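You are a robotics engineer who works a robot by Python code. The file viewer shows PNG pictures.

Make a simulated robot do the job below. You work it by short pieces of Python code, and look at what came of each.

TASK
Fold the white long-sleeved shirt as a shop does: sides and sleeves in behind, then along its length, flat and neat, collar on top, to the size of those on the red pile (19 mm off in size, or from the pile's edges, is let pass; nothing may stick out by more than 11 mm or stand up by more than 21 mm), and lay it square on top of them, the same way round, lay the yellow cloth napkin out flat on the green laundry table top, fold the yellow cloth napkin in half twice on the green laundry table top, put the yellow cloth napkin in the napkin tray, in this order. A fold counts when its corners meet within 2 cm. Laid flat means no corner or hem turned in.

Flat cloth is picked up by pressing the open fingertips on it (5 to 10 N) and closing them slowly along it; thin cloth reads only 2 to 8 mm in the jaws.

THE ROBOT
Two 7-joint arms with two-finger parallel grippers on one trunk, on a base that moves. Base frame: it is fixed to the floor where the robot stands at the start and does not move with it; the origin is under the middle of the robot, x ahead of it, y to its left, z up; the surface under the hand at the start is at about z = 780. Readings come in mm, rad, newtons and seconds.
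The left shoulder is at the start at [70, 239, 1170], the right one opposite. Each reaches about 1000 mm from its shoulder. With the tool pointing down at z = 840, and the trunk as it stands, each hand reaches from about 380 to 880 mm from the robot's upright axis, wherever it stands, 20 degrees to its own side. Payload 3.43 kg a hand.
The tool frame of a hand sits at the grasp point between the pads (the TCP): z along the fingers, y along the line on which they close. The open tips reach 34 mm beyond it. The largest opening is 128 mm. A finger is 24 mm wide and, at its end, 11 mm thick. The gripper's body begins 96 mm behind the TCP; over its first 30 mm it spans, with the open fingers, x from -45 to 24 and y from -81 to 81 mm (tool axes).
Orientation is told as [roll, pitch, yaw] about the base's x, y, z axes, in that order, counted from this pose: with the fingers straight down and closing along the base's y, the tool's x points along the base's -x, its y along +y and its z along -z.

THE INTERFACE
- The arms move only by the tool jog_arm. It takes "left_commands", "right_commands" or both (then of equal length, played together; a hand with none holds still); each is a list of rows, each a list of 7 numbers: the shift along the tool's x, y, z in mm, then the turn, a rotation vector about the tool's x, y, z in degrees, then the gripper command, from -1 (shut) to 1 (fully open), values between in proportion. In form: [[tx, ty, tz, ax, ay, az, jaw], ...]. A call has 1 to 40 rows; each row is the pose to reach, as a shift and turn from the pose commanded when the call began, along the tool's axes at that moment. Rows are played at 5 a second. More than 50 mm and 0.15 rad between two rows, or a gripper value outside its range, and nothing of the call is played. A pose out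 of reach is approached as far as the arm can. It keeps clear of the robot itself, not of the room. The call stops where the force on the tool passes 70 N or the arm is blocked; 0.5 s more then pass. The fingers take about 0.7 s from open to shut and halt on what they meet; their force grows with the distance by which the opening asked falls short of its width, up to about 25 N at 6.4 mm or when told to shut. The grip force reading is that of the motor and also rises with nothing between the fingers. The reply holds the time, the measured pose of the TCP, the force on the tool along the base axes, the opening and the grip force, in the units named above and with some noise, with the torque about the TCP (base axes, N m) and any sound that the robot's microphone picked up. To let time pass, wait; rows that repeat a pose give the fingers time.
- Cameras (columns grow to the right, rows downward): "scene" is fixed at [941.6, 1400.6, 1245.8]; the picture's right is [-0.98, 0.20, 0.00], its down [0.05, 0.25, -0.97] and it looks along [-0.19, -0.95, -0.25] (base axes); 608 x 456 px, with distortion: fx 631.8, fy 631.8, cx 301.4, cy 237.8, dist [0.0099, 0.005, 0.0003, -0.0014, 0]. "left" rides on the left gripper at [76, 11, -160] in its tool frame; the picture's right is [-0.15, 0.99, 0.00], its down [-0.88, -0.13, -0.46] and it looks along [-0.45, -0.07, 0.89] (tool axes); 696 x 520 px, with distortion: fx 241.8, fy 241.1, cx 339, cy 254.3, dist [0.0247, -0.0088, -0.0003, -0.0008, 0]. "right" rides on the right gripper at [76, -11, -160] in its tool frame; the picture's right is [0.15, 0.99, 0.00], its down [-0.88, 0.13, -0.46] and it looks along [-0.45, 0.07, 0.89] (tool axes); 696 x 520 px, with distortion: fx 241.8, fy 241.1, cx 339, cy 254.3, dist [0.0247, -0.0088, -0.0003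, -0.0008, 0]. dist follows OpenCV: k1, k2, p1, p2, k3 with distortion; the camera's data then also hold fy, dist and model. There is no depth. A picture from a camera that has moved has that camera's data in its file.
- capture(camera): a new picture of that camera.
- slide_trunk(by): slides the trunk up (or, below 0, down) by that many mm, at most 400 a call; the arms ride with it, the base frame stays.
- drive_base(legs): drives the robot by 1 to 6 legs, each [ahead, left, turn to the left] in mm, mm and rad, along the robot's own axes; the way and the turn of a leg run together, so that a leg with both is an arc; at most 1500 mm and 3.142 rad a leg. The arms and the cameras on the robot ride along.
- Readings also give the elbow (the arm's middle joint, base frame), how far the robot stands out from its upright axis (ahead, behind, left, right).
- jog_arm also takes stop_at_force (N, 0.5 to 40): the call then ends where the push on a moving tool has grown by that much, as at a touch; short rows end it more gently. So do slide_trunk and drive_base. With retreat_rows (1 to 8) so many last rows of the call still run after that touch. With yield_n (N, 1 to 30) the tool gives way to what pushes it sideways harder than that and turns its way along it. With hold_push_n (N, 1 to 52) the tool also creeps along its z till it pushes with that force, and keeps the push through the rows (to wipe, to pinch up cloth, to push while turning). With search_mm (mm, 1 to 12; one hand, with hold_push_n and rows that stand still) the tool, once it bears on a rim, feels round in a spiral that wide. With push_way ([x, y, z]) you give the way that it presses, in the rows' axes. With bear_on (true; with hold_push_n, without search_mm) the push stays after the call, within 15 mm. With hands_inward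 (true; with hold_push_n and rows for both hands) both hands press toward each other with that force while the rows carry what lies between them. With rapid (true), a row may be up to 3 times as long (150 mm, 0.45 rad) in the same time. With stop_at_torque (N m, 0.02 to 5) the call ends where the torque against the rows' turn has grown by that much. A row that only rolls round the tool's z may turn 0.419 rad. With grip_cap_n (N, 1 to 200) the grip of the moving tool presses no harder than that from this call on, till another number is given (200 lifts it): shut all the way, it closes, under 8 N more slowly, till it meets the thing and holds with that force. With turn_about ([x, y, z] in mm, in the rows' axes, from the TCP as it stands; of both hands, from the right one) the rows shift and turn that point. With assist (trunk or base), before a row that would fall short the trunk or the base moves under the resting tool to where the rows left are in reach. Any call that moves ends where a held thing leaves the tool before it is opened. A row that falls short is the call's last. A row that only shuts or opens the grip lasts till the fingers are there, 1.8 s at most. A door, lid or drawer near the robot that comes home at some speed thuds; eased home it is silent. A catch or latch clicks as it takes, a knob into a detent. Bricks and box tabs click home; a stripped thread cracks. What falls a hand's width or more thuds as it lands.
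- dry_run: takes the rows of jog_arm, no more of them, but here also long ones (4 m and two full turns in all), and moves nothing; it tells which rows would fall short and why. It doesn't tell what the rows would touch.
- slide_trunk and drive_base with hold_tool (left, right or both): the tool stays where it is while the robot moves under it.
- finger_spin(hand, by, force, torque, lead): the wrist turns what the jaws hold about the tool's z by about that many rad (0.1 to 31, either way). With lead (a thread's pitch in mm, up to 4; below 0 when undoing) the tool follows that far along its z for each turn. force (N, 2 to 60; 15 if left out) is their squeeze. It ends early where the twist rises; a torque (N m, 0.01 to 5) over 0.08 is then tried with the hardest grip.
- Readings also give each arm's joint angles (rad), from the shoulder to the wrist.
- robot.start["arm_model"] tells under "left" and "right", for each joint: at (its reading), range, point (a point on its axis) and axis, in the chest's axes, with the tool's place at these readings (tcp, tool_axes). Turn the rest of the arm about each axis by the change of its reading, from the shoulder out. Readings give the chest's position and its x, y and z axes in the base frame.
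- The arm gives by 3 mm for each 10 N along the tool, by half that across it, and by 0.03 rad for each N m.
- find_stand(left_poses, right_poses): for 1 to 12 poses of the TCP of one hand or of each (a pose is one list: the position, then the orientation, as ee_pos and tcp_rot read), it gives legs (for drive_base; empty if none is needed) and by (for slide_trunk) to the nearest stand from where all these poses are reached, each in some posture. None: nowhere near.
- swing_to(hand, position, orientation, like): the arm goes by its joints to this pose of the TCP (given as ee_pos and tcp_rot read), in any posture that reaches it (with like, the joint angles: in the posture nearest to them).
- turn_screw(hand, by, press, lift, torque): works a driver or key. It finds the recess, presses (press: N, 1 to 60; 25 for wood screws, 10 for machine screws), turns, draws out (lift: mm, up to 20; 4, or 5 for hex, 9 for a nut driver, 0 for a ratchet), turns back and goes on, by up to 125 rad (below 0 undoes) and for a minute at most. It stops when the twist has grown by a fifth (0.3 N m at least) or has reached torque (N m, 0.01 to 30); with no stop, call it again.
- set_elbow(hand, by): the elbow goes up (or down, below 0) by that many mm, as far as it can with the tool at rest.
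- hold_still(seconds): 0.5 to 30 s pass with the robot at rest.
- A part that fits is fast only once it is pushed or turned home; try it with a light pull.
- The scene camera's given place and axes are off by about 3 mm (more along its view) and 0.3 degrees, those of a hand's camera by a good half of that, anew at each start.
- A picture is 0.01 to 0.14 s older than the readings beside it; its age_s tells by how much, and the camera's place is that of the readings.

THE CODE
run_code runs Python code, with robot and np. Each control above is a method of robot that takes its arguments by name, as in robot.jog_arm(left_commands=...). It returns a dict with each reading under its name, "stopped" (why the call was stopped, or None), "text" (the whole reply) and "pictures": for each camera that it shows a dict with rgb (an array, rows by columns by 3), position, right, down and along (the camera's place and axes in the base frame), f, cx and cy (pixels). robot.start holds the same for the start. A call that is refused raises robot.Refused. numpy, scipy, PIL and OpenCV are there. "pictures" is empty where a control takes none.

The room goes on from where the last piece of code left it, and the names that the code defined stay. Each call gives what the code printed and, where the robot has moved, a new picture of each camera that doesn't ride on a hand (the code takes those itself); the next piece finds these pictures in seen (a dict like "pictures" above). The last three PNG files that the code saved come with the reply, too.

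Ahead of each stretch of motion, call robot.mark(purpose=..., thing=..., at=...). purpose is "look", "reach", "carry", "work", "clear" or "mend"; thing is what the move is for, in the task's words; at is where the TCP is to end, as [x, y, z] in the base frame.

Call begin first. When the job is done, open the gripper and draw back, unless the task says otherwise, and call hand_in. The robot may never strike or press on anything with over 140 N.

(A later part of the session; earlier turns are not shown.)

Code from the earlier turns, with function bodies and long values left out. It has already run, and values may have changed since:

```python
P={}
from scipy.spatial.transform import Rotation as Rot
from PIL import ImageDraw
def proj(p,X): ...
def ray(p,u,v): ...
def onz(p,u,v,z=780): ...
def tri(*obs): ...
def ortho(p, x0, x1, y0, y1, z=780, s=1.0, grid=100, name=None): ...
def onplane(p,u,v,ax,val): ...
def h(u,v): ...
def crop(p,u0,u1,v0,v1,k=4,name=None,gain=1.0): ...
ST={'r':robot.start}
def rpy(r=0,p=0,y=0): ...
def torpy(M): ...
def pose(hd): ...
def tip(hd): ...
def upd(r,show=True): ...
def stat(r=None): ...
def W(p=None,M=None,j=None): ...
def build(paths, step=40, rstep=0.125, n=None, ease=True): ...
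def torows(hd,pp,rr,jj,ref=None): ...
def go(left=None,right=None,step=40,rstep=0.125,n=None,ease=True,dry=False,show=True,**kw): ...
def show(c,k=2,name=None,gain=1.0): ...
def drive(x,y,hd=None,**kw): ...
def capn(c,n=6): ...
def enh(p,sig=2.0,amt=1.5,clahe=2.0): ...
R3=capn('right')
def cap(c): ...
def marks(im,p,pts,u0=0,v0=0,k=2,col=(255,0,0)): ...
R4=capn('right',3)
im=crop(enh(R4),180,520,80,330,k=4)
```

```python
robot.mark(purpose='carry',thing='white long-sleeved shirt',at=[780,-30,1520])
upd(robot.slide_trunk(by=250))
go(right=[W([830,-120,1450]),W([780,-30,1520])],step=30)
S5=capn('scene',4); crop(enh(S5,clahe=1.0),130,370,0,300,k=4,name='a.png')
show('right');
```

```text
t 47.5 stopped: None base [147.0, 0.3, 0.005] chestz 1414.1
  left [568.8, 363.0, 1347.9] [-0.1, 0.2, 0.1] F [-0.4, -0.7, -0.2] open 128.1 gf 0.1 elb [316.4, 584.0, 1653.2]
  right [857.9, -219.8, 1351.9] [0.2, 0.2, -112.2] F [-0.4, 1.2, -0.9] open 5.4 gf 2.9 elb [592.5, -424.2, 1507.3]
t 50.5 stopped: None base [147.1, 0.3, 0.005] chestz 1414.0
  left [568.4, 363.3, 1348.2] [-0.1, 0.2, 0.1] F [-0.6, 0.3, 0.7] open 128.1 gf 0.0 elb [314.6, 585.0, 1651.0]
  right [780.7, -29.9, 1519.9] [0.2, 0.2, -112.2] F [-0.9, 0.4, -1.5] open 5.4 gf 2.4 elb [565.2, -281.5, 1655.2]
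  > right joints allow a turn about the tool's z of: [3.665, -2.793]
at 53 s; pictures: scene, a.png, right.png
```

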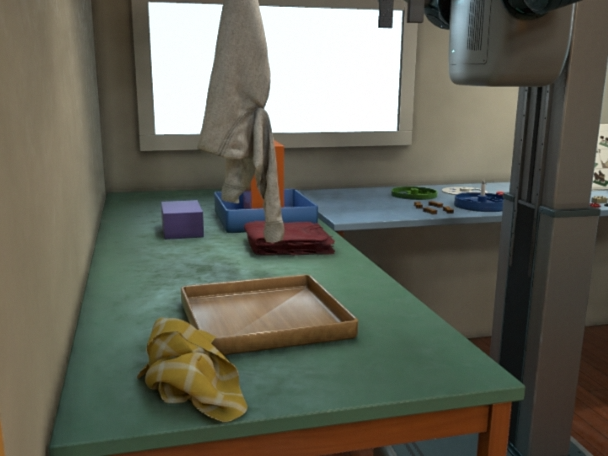

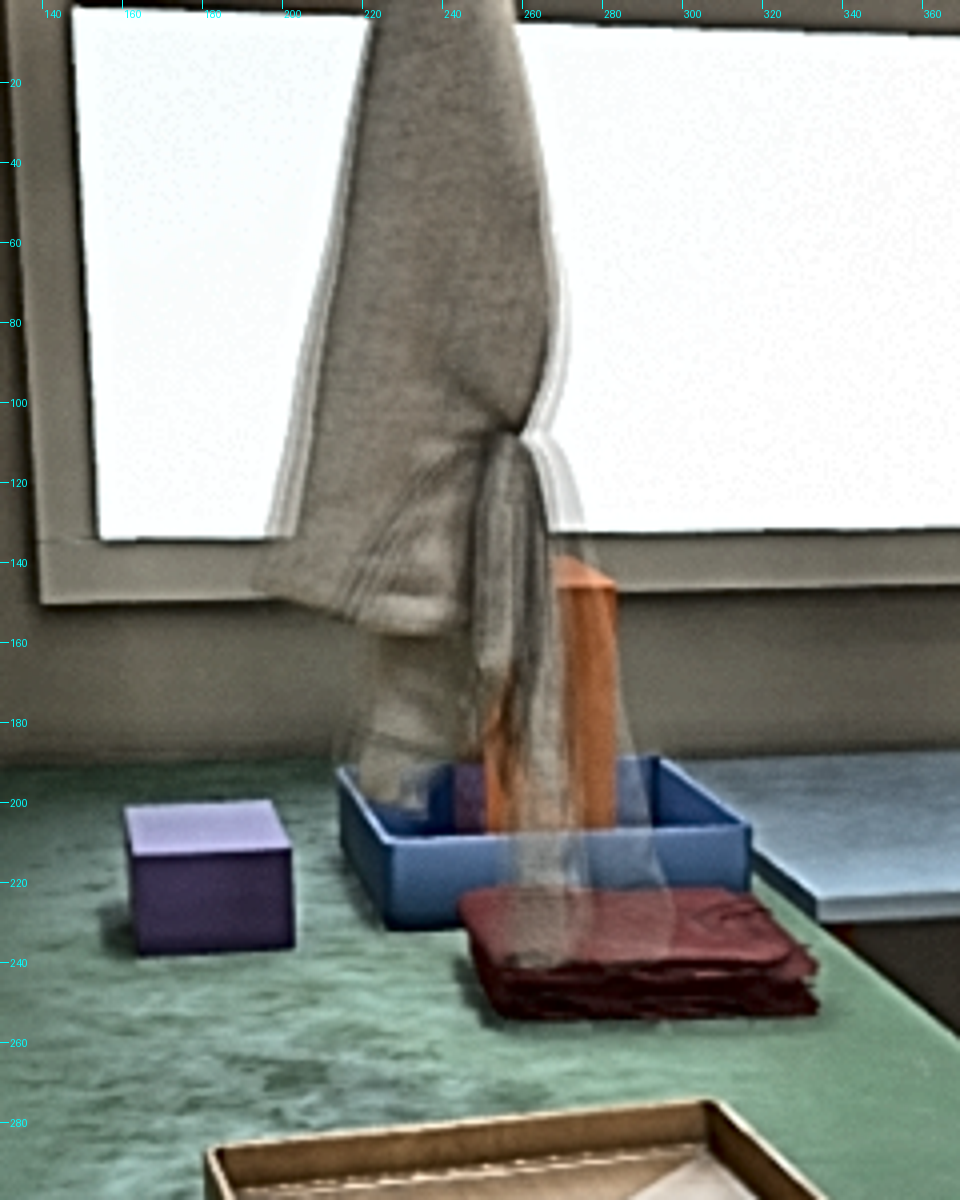

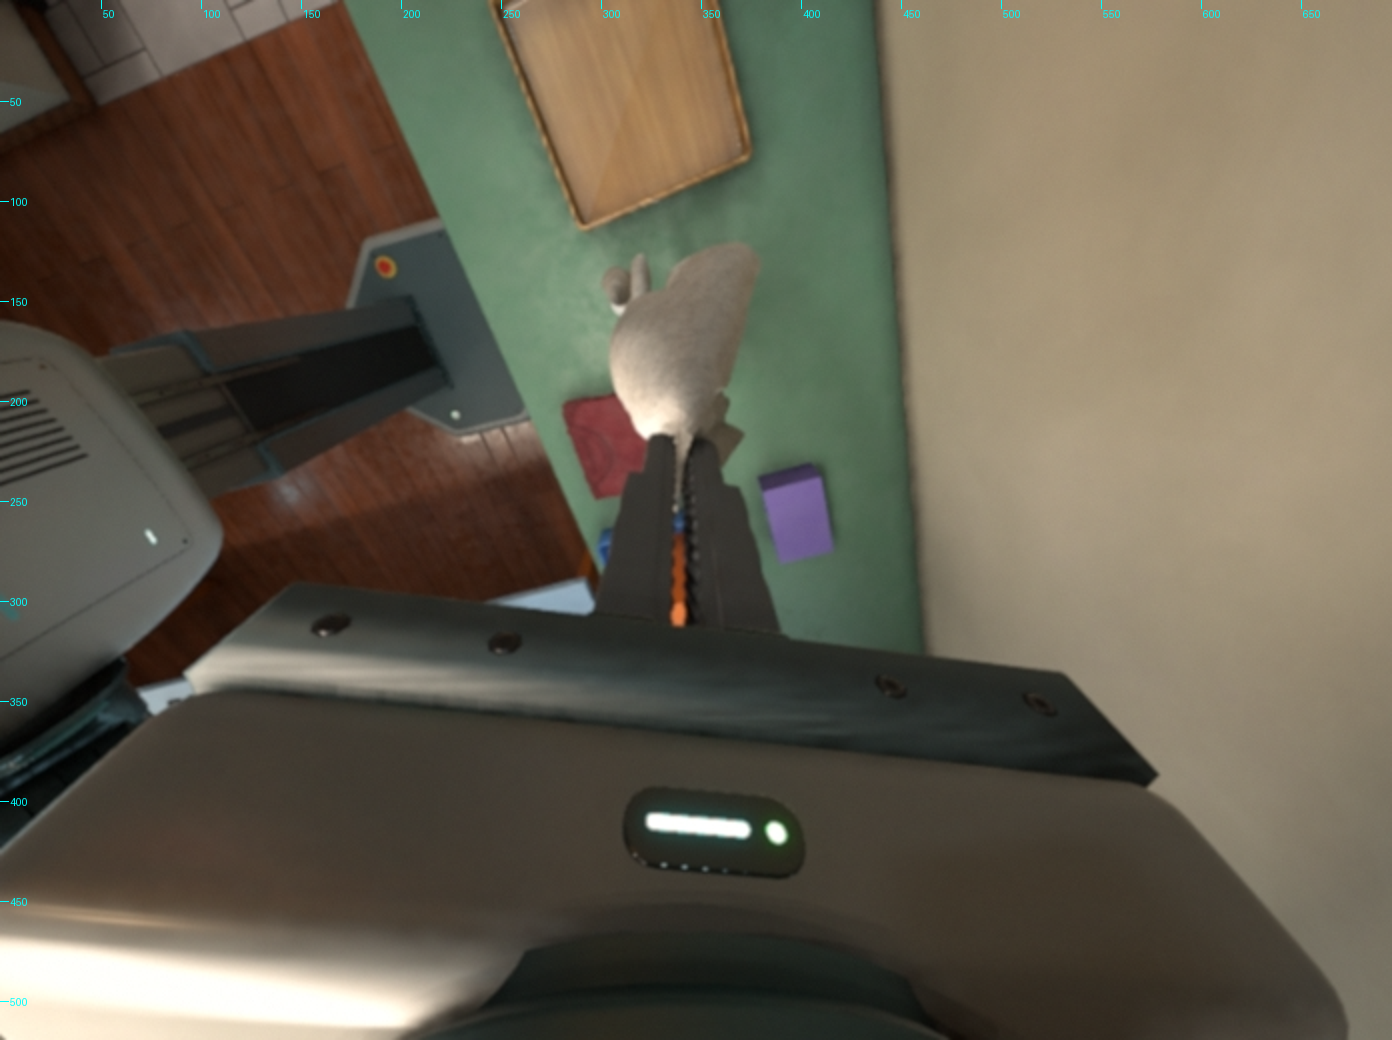

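```python
S5=capn('scene',4); crop(enh(S5,clahe=1.0),130,370,0,300,k=4,name='a.png')
L5=capn('left',3); crop(enh(L5,clahe=1.0),0,696,0,520,k=2,name='b.png')
for q in [(200,148),(235,158),(262,108),(230,202),(274,240),(254,172)]: print(q,onplane(S5,*q,1,0))
print(robot.hold_still(seconds=0.5)['text'] if False else '')
```

```text
(200, 148) [ 878.5    0.  1086.9]
(235, 158) [ 802.7    0.  1063.2]
(262, 108) [ 740.7    0.  1171.3]
(230, 202) [816.4   0.  964.3]
(274, 240) [717.    0.  870.6]
(254, 172) [ 760.9    0.  1030.7]
at 59 s; pictures: a.png, b.png
```

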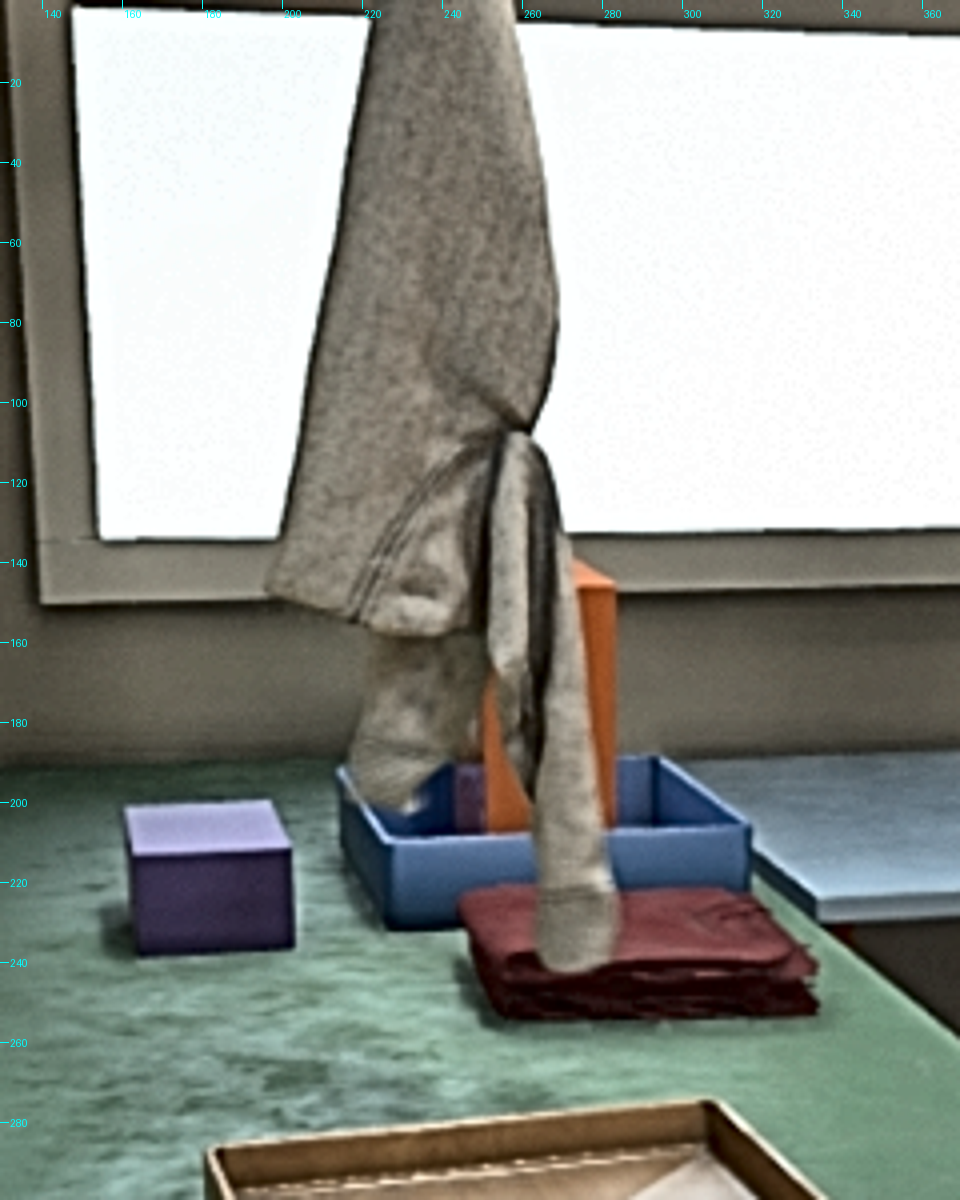

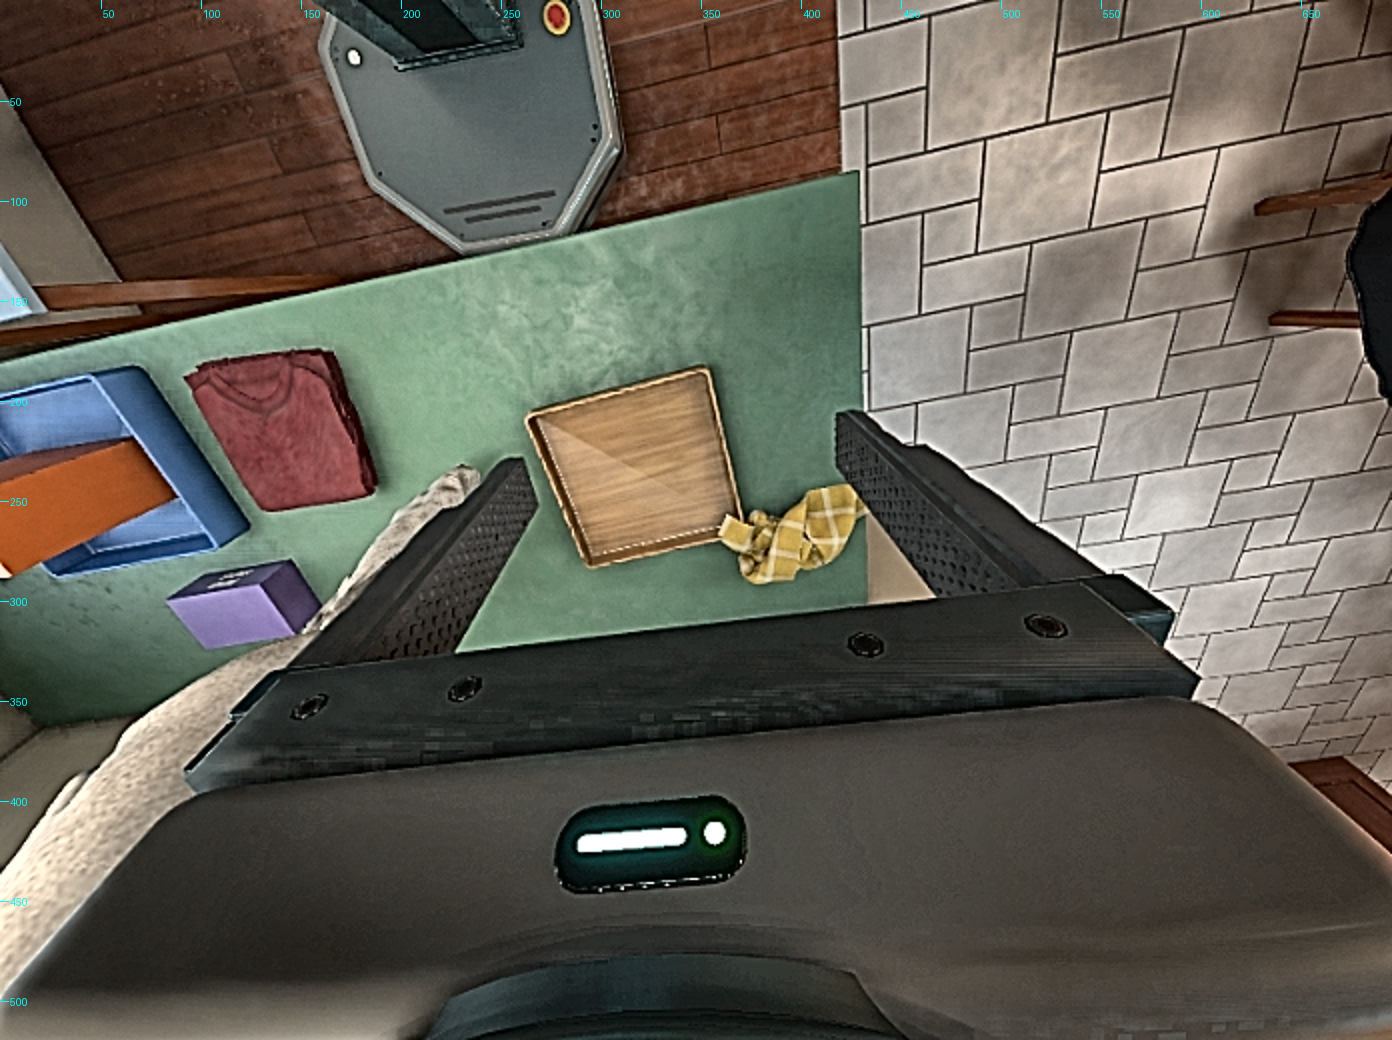

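```python
TR=[onz(L5,*h(*q),z=817) for q in [(525,414),(710,365),(588,569)]]
print(TR, TR[1]+TR[2]-TR[0])
ortho(L5,400,1200,-450,700,z=817,s=1.2,name='a.png')
```

```text
[array([654.2, 122.9, 817. ]), array([623.4, 397.5, 817. ]), array([932.5, 151.3, 817. ])] [901.7 425.9 817. ]
at 59 s; pictures: a.png
```

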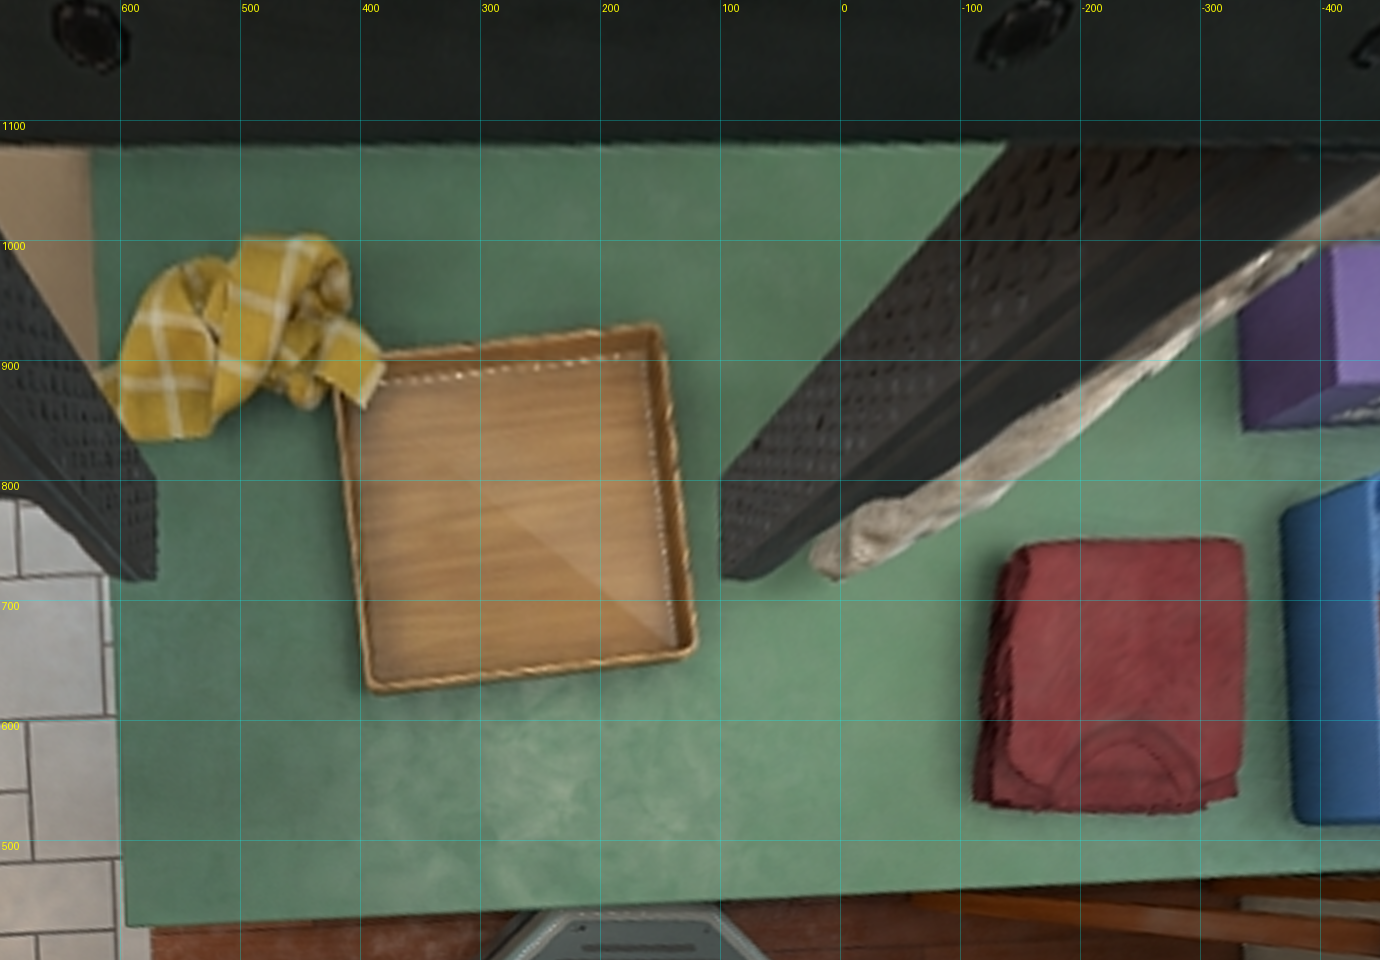

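```python
TRAY0=np.array([779,272,6.3])
robot.mark(purpose='reach',thing='napkin tray (to clear room for folding)',at=[726,403,828])
upd(robot.slide_trunk(by=-120,hold_tool='right'))
Ml=rpy(0,-35,6.3)
lp=[W([660,395,1020],rpy(0,-22,4),80),W([712,402,890],Ml,50)]
rp=[W([690,-160,1545]),W([600,-290,1560])]
go(left=lp,right=rp,dry=True)
go(left=lp,right=rp,step=32)
p=cap('left'); im=crop(p,0,696,0,520,2); marks(im,p,[[745,405,817],[626,392,817],[900,422,817]]).save('a.png')
```

```text
t 61.1 stopped: None base [147.0, 0.3, 0.005] chestz 1296.0
  left [568.0, 363.2, 1229.1] [-0.1, 0.2, 0.1] F [0.0, -0.1, -0.1] open 128.1 gf 0.0 elb [314.8, 582.2, 1535.3]
  right [779.3, -30.8, 1521.4] [0.2, 0.2, -112.2] F [-0.9, 0.6, -1.1] open 5.4 gf 3.3 elb [518.1, -184.7, 1591.3]
dry 11 left hand would fall short: row 11 (row 11: joint 1, 5 at its end (1 is at the shoulder); short by 13.0 mm and 0.017 rad; another posture of the arm reaches the last pose; with assist the robot looks for a place from which the rows are in reach)
t 65.5 stopped: None base [147.0, 0.3, 0.005] chestz 1293.4
  left [708.5, 401.2, 905.0] [0.0, -33.4, 5.9] F [0.7, 0.3, 0.9] open 52.0 gf 0.0 elb [491.2, 552.6, 1386.3]
  right [607.7, -283.2, 1555.9] [0.3, 0.3, -112.2] F [0.1, 0.4, -0.5] open 5.4 gf 3.3 elb [364.4, -463.1, 1628.6]
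  > left hand out of reach, approached as far as the arm can: row 13 (row 13: joint 1, 5 at its end (1 is at the shoulder); short by 7.0 mm and 0.017 rad)
  > left joints allow a turn about the tool's z of: [1.92, -4.014]
  > right joints allow a turn about the tool's z of: [1.571, -2.443]
at 66 s; pictures: scene, a.png
```

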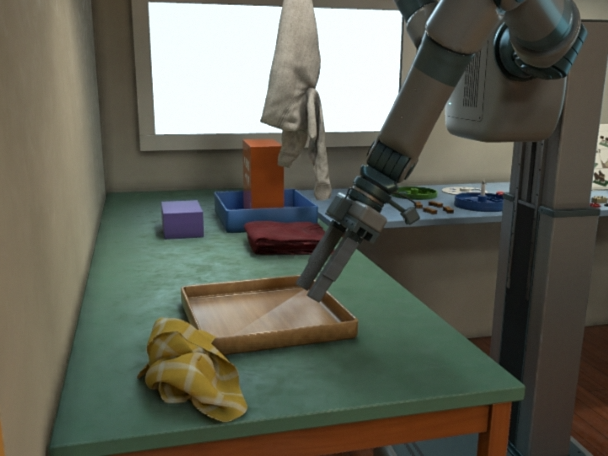

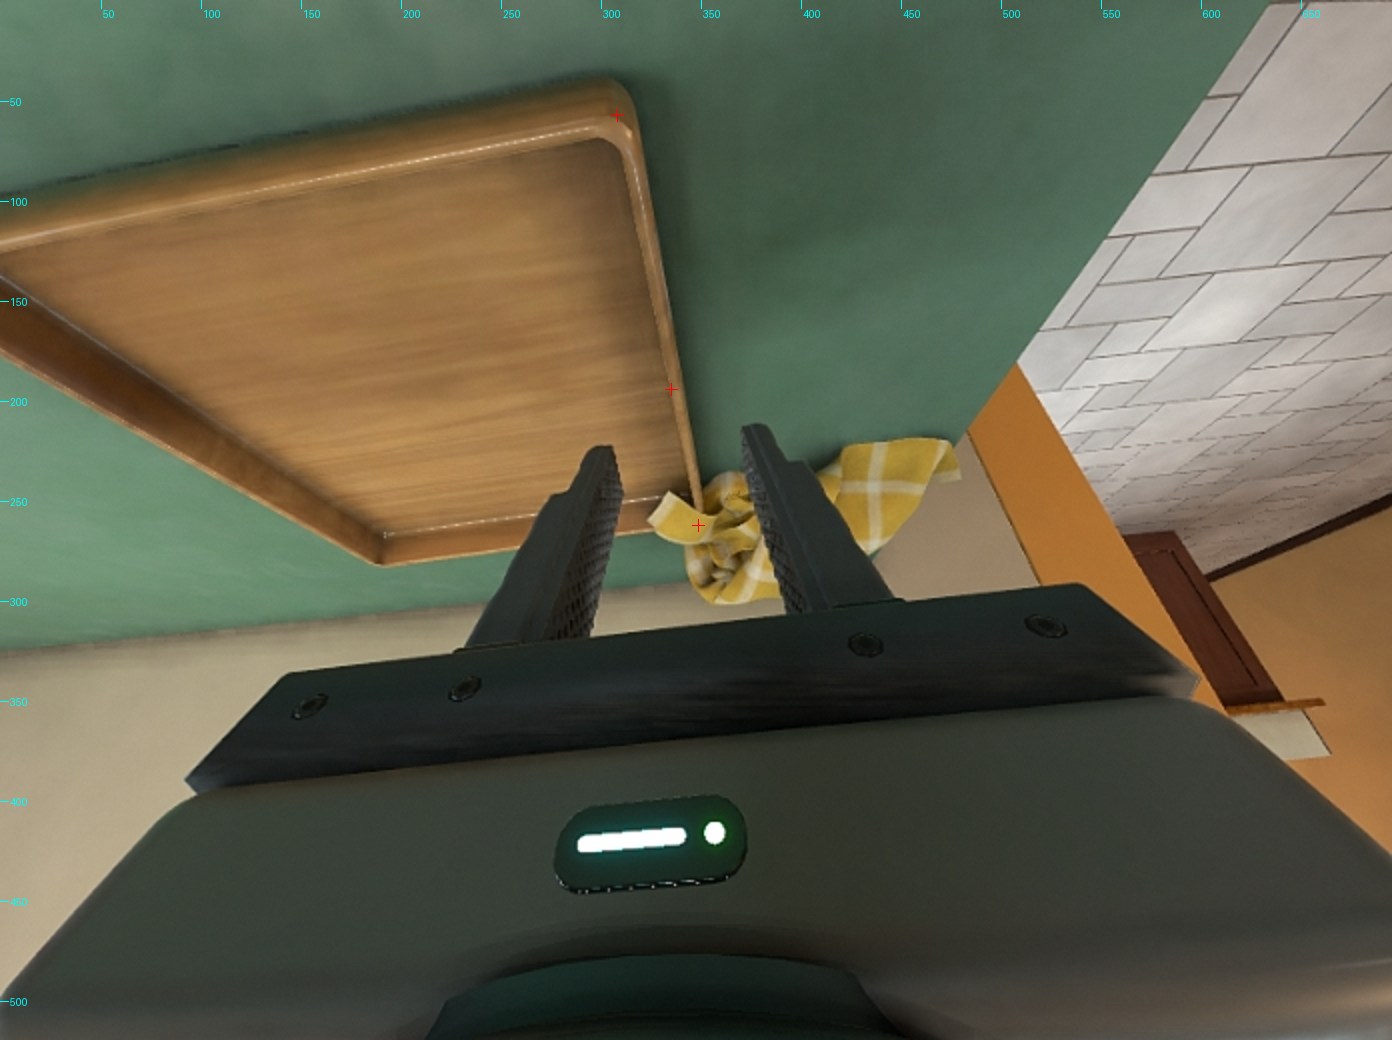

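```python
from scipy.optimize import least_squares
AM=robot.start['arm_model']
def chest(r=None):
    r=r or ST['r']; return np.array(r['chest position'],float), np.array(r['chest axes'],float).T
def fk(hd,q,ch=None,allp=False):
    m=AM[hd]; Rm=np.eye(3); t=np.zeros(3); pts=[]
    for i in range(7):
        a=np.array(m['axis'][i]); a=a/np.linalg.norm(a); pt=np.array(m['point'][i])
        pts.append(Rm@pt+t)
        Ri=Rot.from_rotvec(a*(q[i]-m['at'][i])).as_matrix()
        t=Rm@(pt-Ri@pt)+t; Rm=Rm@Ri
    c,C=ch or chest()
    p=C@(Rm@np.array(m['tcp'])+t)+c; M=C@Rm@np.array(m['tool_axes']).T
    if allp: return p,M,[C@x+c for x in pts]
    return p,M
def ik(hd,p,M,q0,ch=None,w=0.02,qref=None):
    rg=np.array(AM[hd]['range']); mid=rg.mean(1); half=(rg[:,1]-rg[:,0])/2
    def f(q):
        pp,MM=fk(hd,q,ch)
        reg=((q-mid)/half)**3*w*10 if qref is None else (q-qref)*w*10
        return np.r_[(pp-p),Rot.from_matrix(MM@M.T).as_rotvec()*300,reg]
    s=least_squares(f,np.clip(q0,rg[:,0]+1e-3,rg[:,1]-1e-3),bounds=(rg[:,0],rg[:,1]))
    return s.x,np.linalg.norm(s.fun[:6])
def qof(hd): return np.array(ST['r'][hd+'_joint angles'])
for hd in ('left','right'):
    print(qof(hd),fk(hd,qof(hd))[0]-pose(hd)[0], np.round(torpy(fk(hd,qof(hd))[1]),3))
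rng=np.random.default_rng(0)
def postures(hd,p,M,n=25,ch=None):
    rg=np.array(AM[hd]['range']); out=[]
    for i in range(n):
        q,e=ik(hd,np.array(p,float),M,rng.uniform(rg[:,0],rg[:,1]),ch,w=0.1)
        if e<2 and all(np.abs(q-o).max()>0.25 for o in out): out.append(q)
    for q in out: print(np.round(q,2),'margin',round(np.minimum(q-rg[:,0],rg[:,1]-q).min(),2),'elbow',np.round(fk(hd,q,ch,True)[2][3]))
    return out
for pp,MM in [([726,403,828],Ml),([942,-70,828],rpy(0,-35,2)),([650,400,815],rpy(0,0,0)),([850,350,815],rpy(0,0,0))]:
    print(pp); postures('left',pp,MM)
```

```text
[-1.147  2.302  0.274  2.133 -2.857  0.735 -0.998] [-3.97433798  0.29558496  2.25873288] [ 0.    -0.587  0.106]
[ 2.763  0.616 -2.08   1.384 -0.705  2.    -0.469] [-5.19739448 -0.01363829  1.66365055] [ 0.007  0.007 -1.957]
[726, 403, 828]
[ 0.51  1.06 -0.99  1.95  0.46 -1.05  1.1 ] margin 0.56 elbow [ 341.  602. 1100.]
[ 1.5  -0.31  2.33  1.95 -0.46 -1.1  -2.1 ] margin 0.09 elbow [ 626.  135. 1243.]
[ 0.67  1.1  -1.21  1.95 -2.69  1.   -1.94] margin 0.17 elbow [ 359.  609. 1127.]
[942, -70, 828]
[ 1.07 -0.09 -1.4   0.84  0.49 -1.09  1.15] margin 0.31 elbow [ 587.  172. 1096.]
[ 1.25 -0.1  -1.86  0.84 -2.3   0.94 -1.78] margin 0.3 elbow [ 612.  168. 1153.]
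[ 0.76 -0.33 -0.4   0.84  2.86  1.14 -2.53] margin 0.0 elbow [ 512.   90. 1025.]
[650, 400, 815]
[ 1.1   1.08 -1.61  1.82 -1.92  1.19 -2.33] margin 0.68 elbow [ 417.  604. 1187.]
[ 0.95  1.07 -1.41  1.82  1.18 -1.27  0.78] margin 0.69 elbow [ 403.  603. 1162.]
[ 1.61 -0.25  2.35  1.82  1.77  0.82  1.51] margin 0.15 elbow [ 634.  157. 1286.]
[ 1.59 -0.27  2.32  1.82 -1.36 -0.85 -1.63] margin 0.13 elbow [ 632.  150. 1278.]
[ 0.74 -0.4   1.12  1.82  2.29  1.77  1.97] margin 0.0 elbow [ 498.  102. 1004.]
[ 0.59 -0.31  0.9   1.82 -0.68 -1.92 -1.01] margin 0.09 elbow [461. 135. 960.]
[850, 350, 815]
[ 1.25  0.63 -1.66  1.08 -1.68  1.21 -2.66] margin 0.34 elbow [ 558.  467. 1175.]
[ 1.15  0.62 -1.44  1.08  1.32 -1.3   0.47] margin 0.7 elbow [ 547.  467. 1147.]
[ 1.38 -0.29  1.95  1.08  1.53  1.1   2.31] margin 0.12 elbow [ 622.  151. 1202.]
at 66 s; pictures: none, as the robot has not moved
```

```python
def simswing(hd,q0,q1,n=12):
    for s in np.linspace(0,1,n):
        p,M,pts=fk(hd,q0+(q1-q0)*s,allp=True)
        print(round(s,2),'tip',np.round(p+34*M[:,2]),'cam',np.round(p+M@[76,0,-160]),'elb',np.round(pts[3]),'z',np.round(M[:,2],2))
qa,e=ik('left',np.array([690,400,960.]),Ml,np.array([0.51,1.06,-0.99,1.95,0.46,-1.05,1.1]),w=0.1);print(qa,e)
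simswing('left',qof('left'),qa)
qb,e=ik('left',np.array([690,400,960.]),Ml,np.array([0.67,1.1,-1.21,1.95,-2.69,1.,-1.94]),w=0.1);print(qb,e)
simswing('left',qof('left'),qb)
```

```text
[ 0.83151333  1.26047054 -1.15453868  2.24917422  0.65483554 -1.20854847
  1.19897535] 0.002864075837101824
0.0 tip [723. 403. 879.] cam [553. 385. 998.] elb [ 491.  555. 1386.] z [ 0.55  0.06 -0.83]
0.09 tip [674. 440. 890.] cam [ 540.  390. 1042.] elb [ 443.  584. 1414.] z [ 0.41  0.02 -0.91]
0.18 tip [641. 436. 909.] cam [ 547.  390. 1090.] elb [ 391.  608. 1427.] z [ 0.35 -0.13 -0.93]
0.27 tip [636. 413. 942.] cam [ 567.  406. 1138.] elb [ 342.  629. 1425.] z [ 0.4  -0.32 -0.86]
0.36 tip [657. 395. 988.] cam [ 587.  444. 1178.] elb [ 298.  646. 1409.] z [ 0.55 -0.45 -0.7 ]
0.45 tip [ 691.  398. 1037.] cam [ 595.  497. 1194.] elb [ 265.  659. 1381.] z [ 0.73 -0.47 -0.5 ]
0.55 tip [ 724.  424. 1075.] cam [ 591.  545. 1180.] elb [ 243.  667. 1346.] z [ 0.87 -0.36 -0.32]
0.64 tip [ 747.  461. 1086.] cam [ 578.  569. 1141.] elb [ 236.  670. 1307.] z [ 0.95 -0.18 -0.24]
0.73 tip [ 758.  487. 1066.] cam [ 564.  558. 1093.] elb [ 243.  669. 1268.] z [ 0.96 -0.   -0.28]
0.82 tip [ 758.  487. 1022.] cam [ 554.  514. 1054.] elb [ 264.  664. 1235.] z [ 0.9   0.11 -0.43]
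0.91 tip [743. 456. 971.] cam [ 545.  451. 1038.] elb [ 297.  654. 1210.] z [ 0.77  0.12 -0.63]
1.0 tip [709. 402. 932.] cam [ 537.  383. 1047.] elb [ 338.  640. 1196.] z [ 0.57  0.06 -0.82]
[ 0.93190761  1.27172352 -1.27476119  2.24935999 -2.4893295   1.18498242
 -1.90906678] 0.004768362167658655
0.0 tip [723. 403. 879.] cam [553. 385. 998.] elb [ 491.  555. 1386.] z [ 0.55  0.06 -0.83]
0.09 tip [723. 488. 926.] cam [ 549.  442. 1031.] elb [ 442.  583. 1416.] z [ 0.59  0.19 -0.78]
0.18 tip [707. 556. 961.] cam [ 535.  486. 1056.] elb [ 389.  608. 1430.] z [ 0.6   0.3  -0.74]
0.27 tip [681. 606. 981.] cam [ 514.  518. 1069.] elb [ 338.  629. 1429.] z [ 0.58  0.38 -0.72]
0.36 tip [655. 635. 985.] cam [ 494.  535. 1072.] elb [ 294.  646. 1412.] z [ 0.56  0.42 -0.72]
0.45 tip [634. 644. 975.] cam [ 479.  539. 1066.] elb [ 260.  658. 1384.] z [ 0.54  0.43 -0.73]
0.55 tip [624. 634. 958.] cam [ 471.  530. 1054.] elb [ 239.  666. 1348.] z [ 0.52  0.4  -0.75]
0.64 tip [626. 607. 938.] cam [ 472.  511. 1042.] elb [ 234.  670. 1309.] z [ 0.52  0.35 -0.78]
0.73 tip [639. 566. 923.] cam [ 482.  484. 1033.] elb [ 243.  669. 1271.] z [ 0.53  0.29 -0.8 ]
0.82 tip [660. 515. 916.] cam [ 498.  452. 1030.] elb [ 266.  664. 1240.] z [ 0.54  0.21 -0.82]
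0.91 tip [685. 459. 919.] cam [ 517.  418. 1035.] elb [ 300.  655. 1218.] z [ 0.56  0.13 -0.82]
1.0 tip [709. 402. 932.] cam [ 537.  383. 1047.] elb [ 342.  642. 1209.] z [ 0.57  0.06 -0.82]
at 66 s; pictures: none, as the robot has not moved
```

```python
def swing(hd,p,M,like):
    q,e=ik(hd,np.array(p,float),M,np.array(like,float),w=0.1)
    return upd(robot.swing_to(hand=hd,position=list(map(float,p)),orientation=torpy(M).tolist(),like=q.tolist()))
robot.mark(purpose='mend',thing='left arm posture, for the napkin tray',at=[712,403,895])
swing('left',[712,403,895],Ml,qa)
print(qof('left'))
g0=np.array([726,404,828.])
slide=[W(g0),W([735,340,829]),W([900,130,829],rpy(0,-35,3)),W([942,-66,829],rpy(0,-35,2))]
r=go(left=slide,dry=True)
```

```text
t 73.3 stopped: None base [147.0, 0.3, 0.005] chestz 1297.2
  left [711.5, 403.1, 894.8] [0.1, -34.8, 6.4] F [-0.4, 0.2, 0.1] open 52.0 gf 0.0 elb [341.5, 624.3, 1147.1]
  right [608.1, -283.5, 1555.7] [0.2, 0.2, -112.2] F [-0.1, 0.5, -1.2] open 5.4 gf 2.4 elb [365.9, -461.5, 1631.9]
[ 0.627  1.164 -1.035  2.11   0.545 -1.14   1.145]
dry 17 every row is in reach
at 74 s; pictures: scene
```

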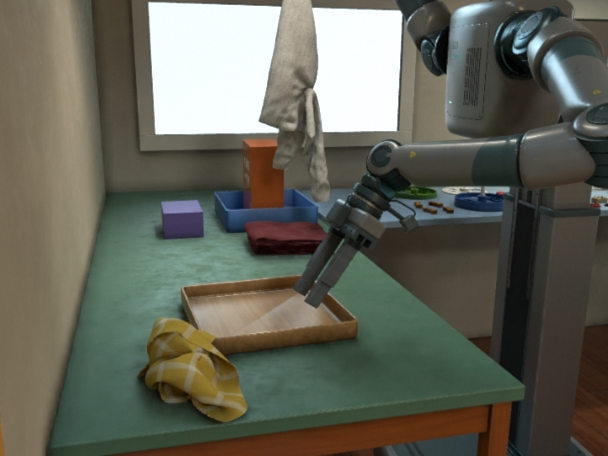

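```python
robot.mark(purpose='reach',thing='napkin tray (to clear room for folding)',at=[726,405,829])
go(left=W([726,405,829],Ml,36),step=20)
go(left=W(j=0),n=2)
TRAYGRIP=pose('left')
robot.mark(purpose='carry',thing='napkin tray (to clear room for folding)',at=[942,-66,829])
go(left=[W([733,330,830]),W([800,240,830],rpy(0,-35,5))],step=22)
show('left');
```

```text
t 75.9 stopped: None base [147.0, 0.3, 0.005] chestz 1297.2
  left [727.0, 404.2, 829.9] [-0.2, -35.1, 6.4] F [0.6, 0.5, -0.1] open 36.0 gf 0.1 elb [344.4, 607.2, 1111.6]
  right [608.1, -283.6, 1555.7] [0.2, 0.3, -112.2] F [0.2, 0.3, -1.4] open 5.4 gf 2.3 elb [365.9, -461.5, 1631.9]
  > left joints allow a turn about the tool's z of: [4.887, -3.491]
t 76.9 stopped: None base [147.1, 0.3, 0.005] chestz 1297.1
  left [726.9, 404.7, 829.7] [-0.2, -35.0, 6.4] F [0.5, 0.2, 0.2] open 5.6 gf 25.1 elb [344.2, 604.9, 1111.9]
  right [609.3, -282.6, 1555.6] [0.2, 0.2, -112.2] F [0.2, 0.1, -0.3] open 5.4 gf 3.2 elb [365.9, -461.5, 1631.9]
  > left joints allow a turn about the tool's z of: [4.887, -3.491]
t 79.6 stopped: None base [147.0, 0.3, 0.005] chestz 1294.3
  left [800.0, 239.8, 829.6] [0.1, -35.0, 5.0] F [-0.2, -0.1, -0.1] open 5.7 gf 25.0 elb [451.2, 494.2, 1040.3]
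  right [608.0, -284.1, 1556.9] [0.3, 0.3, -112.2] F [0.3, -0.3, -0.5] open 5.4 gf 2.8 elb [365.8, -461.2, 1631.0]
  > left joints allow a turn about the tool's z of: [5.236, -2.967]
at 80 s; pictures: scene, left.png
```

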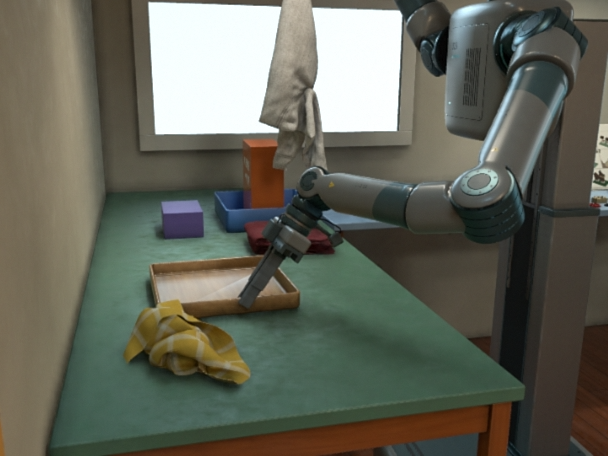

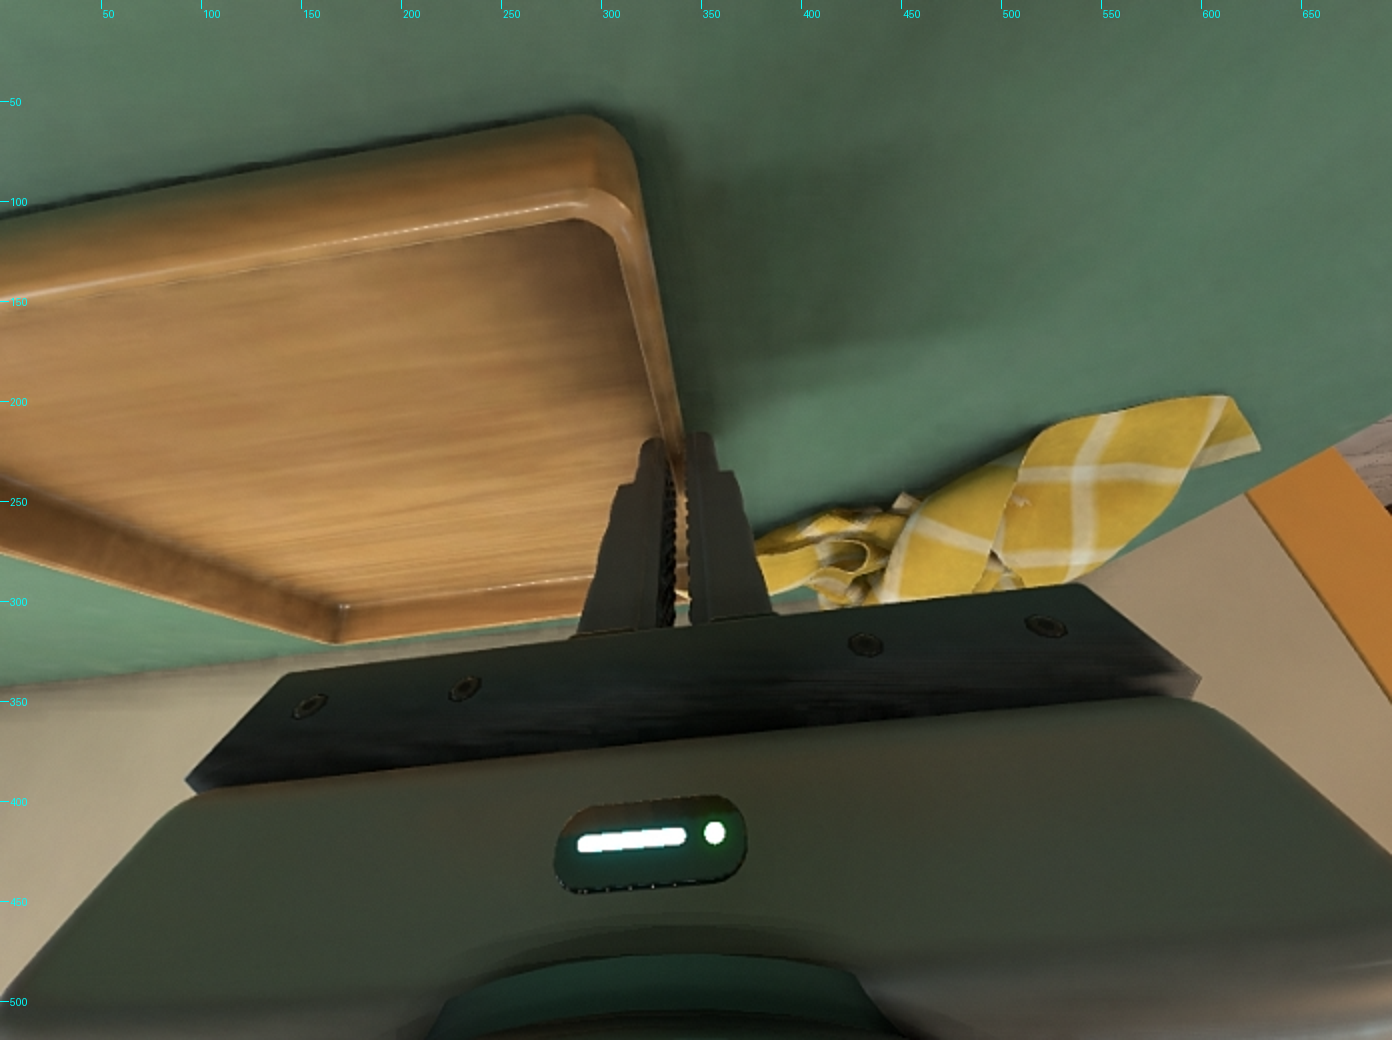

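```python
S6=capn('scene',3); crop(S6,100,330,230,410,k=5,name='a.png',gain=1.3)
ortho(S6,500,1200,-100,700,z=790,s=1.3,name='b.png')
```

```text
at 81 s; pictures: a.png, b.png
```

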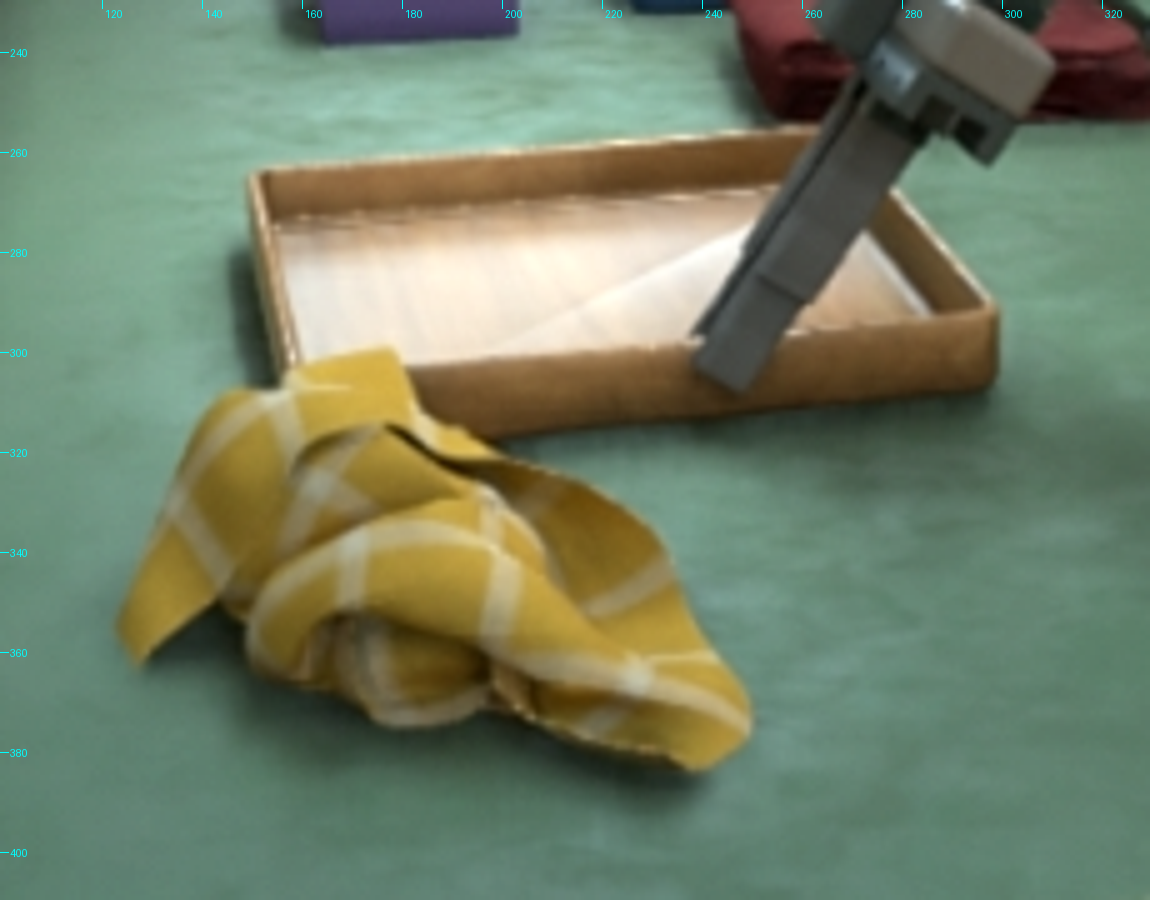

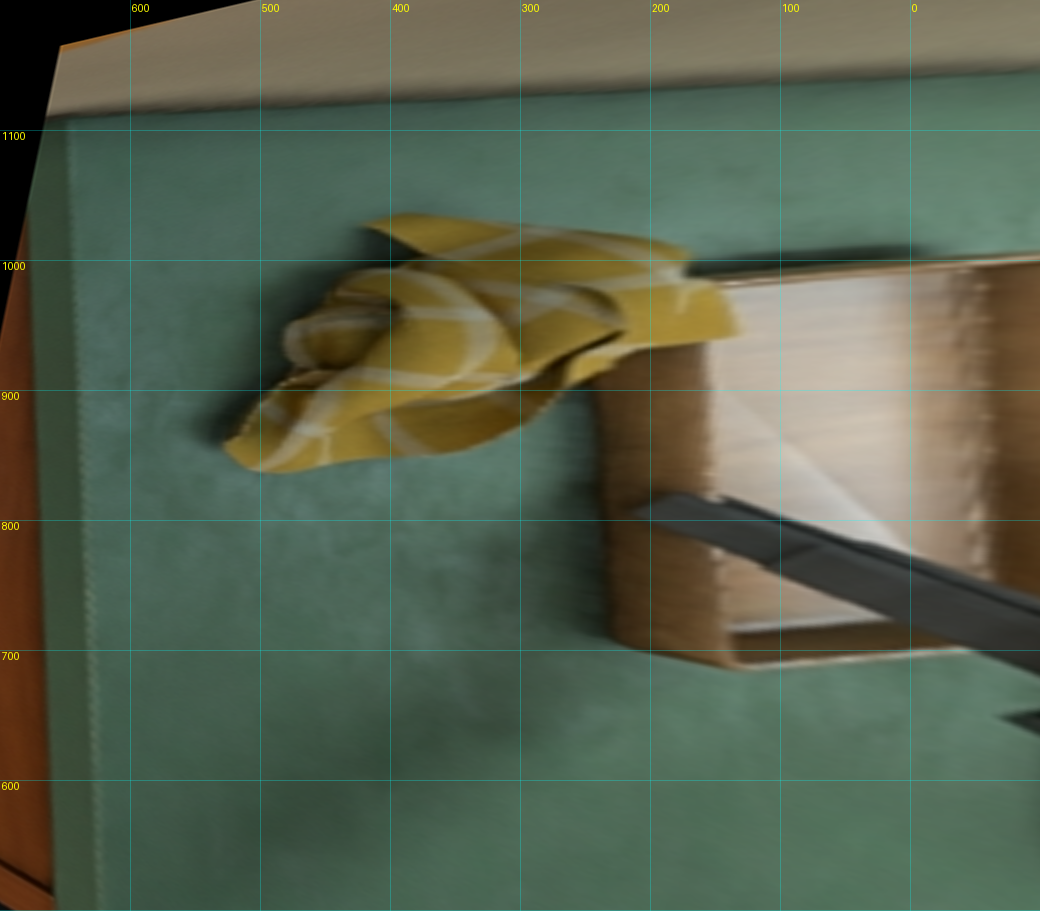

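```python
robot.mark(purpose='carry',thing='napkin tray (to clear room for folding)',at=[938,-66,829])
go(left=[W([905,130,830],rpy(0,-35,3)),W([938,-66,830],rpy(0,-35,2))],step=22)
TRAYPARK=pose('left')
show('left');
```

```text
t 85.1 stopped: None base [147.0, 0.3, 0.005] chestz 1295.4
  left [936.7, -67.5, 828.3] [0.2, -35.0, 2.3] F [1.1, 0.1, 0.0] open 5.7 gf 25.2 elb [571.2, 174.5, 1061.9]
  right [608.8, -285.8, 1556.1] [0.2, 0.3, -112.2] F [0.1, 0.0, -1.6] open 5.4 gf 2.7 elb [365.8, -461.2, 1631.0]
  > left joints allow a turn about the tool's z of: [4.538, -2.269]
at 85 s; pictures: scene, left.png
```

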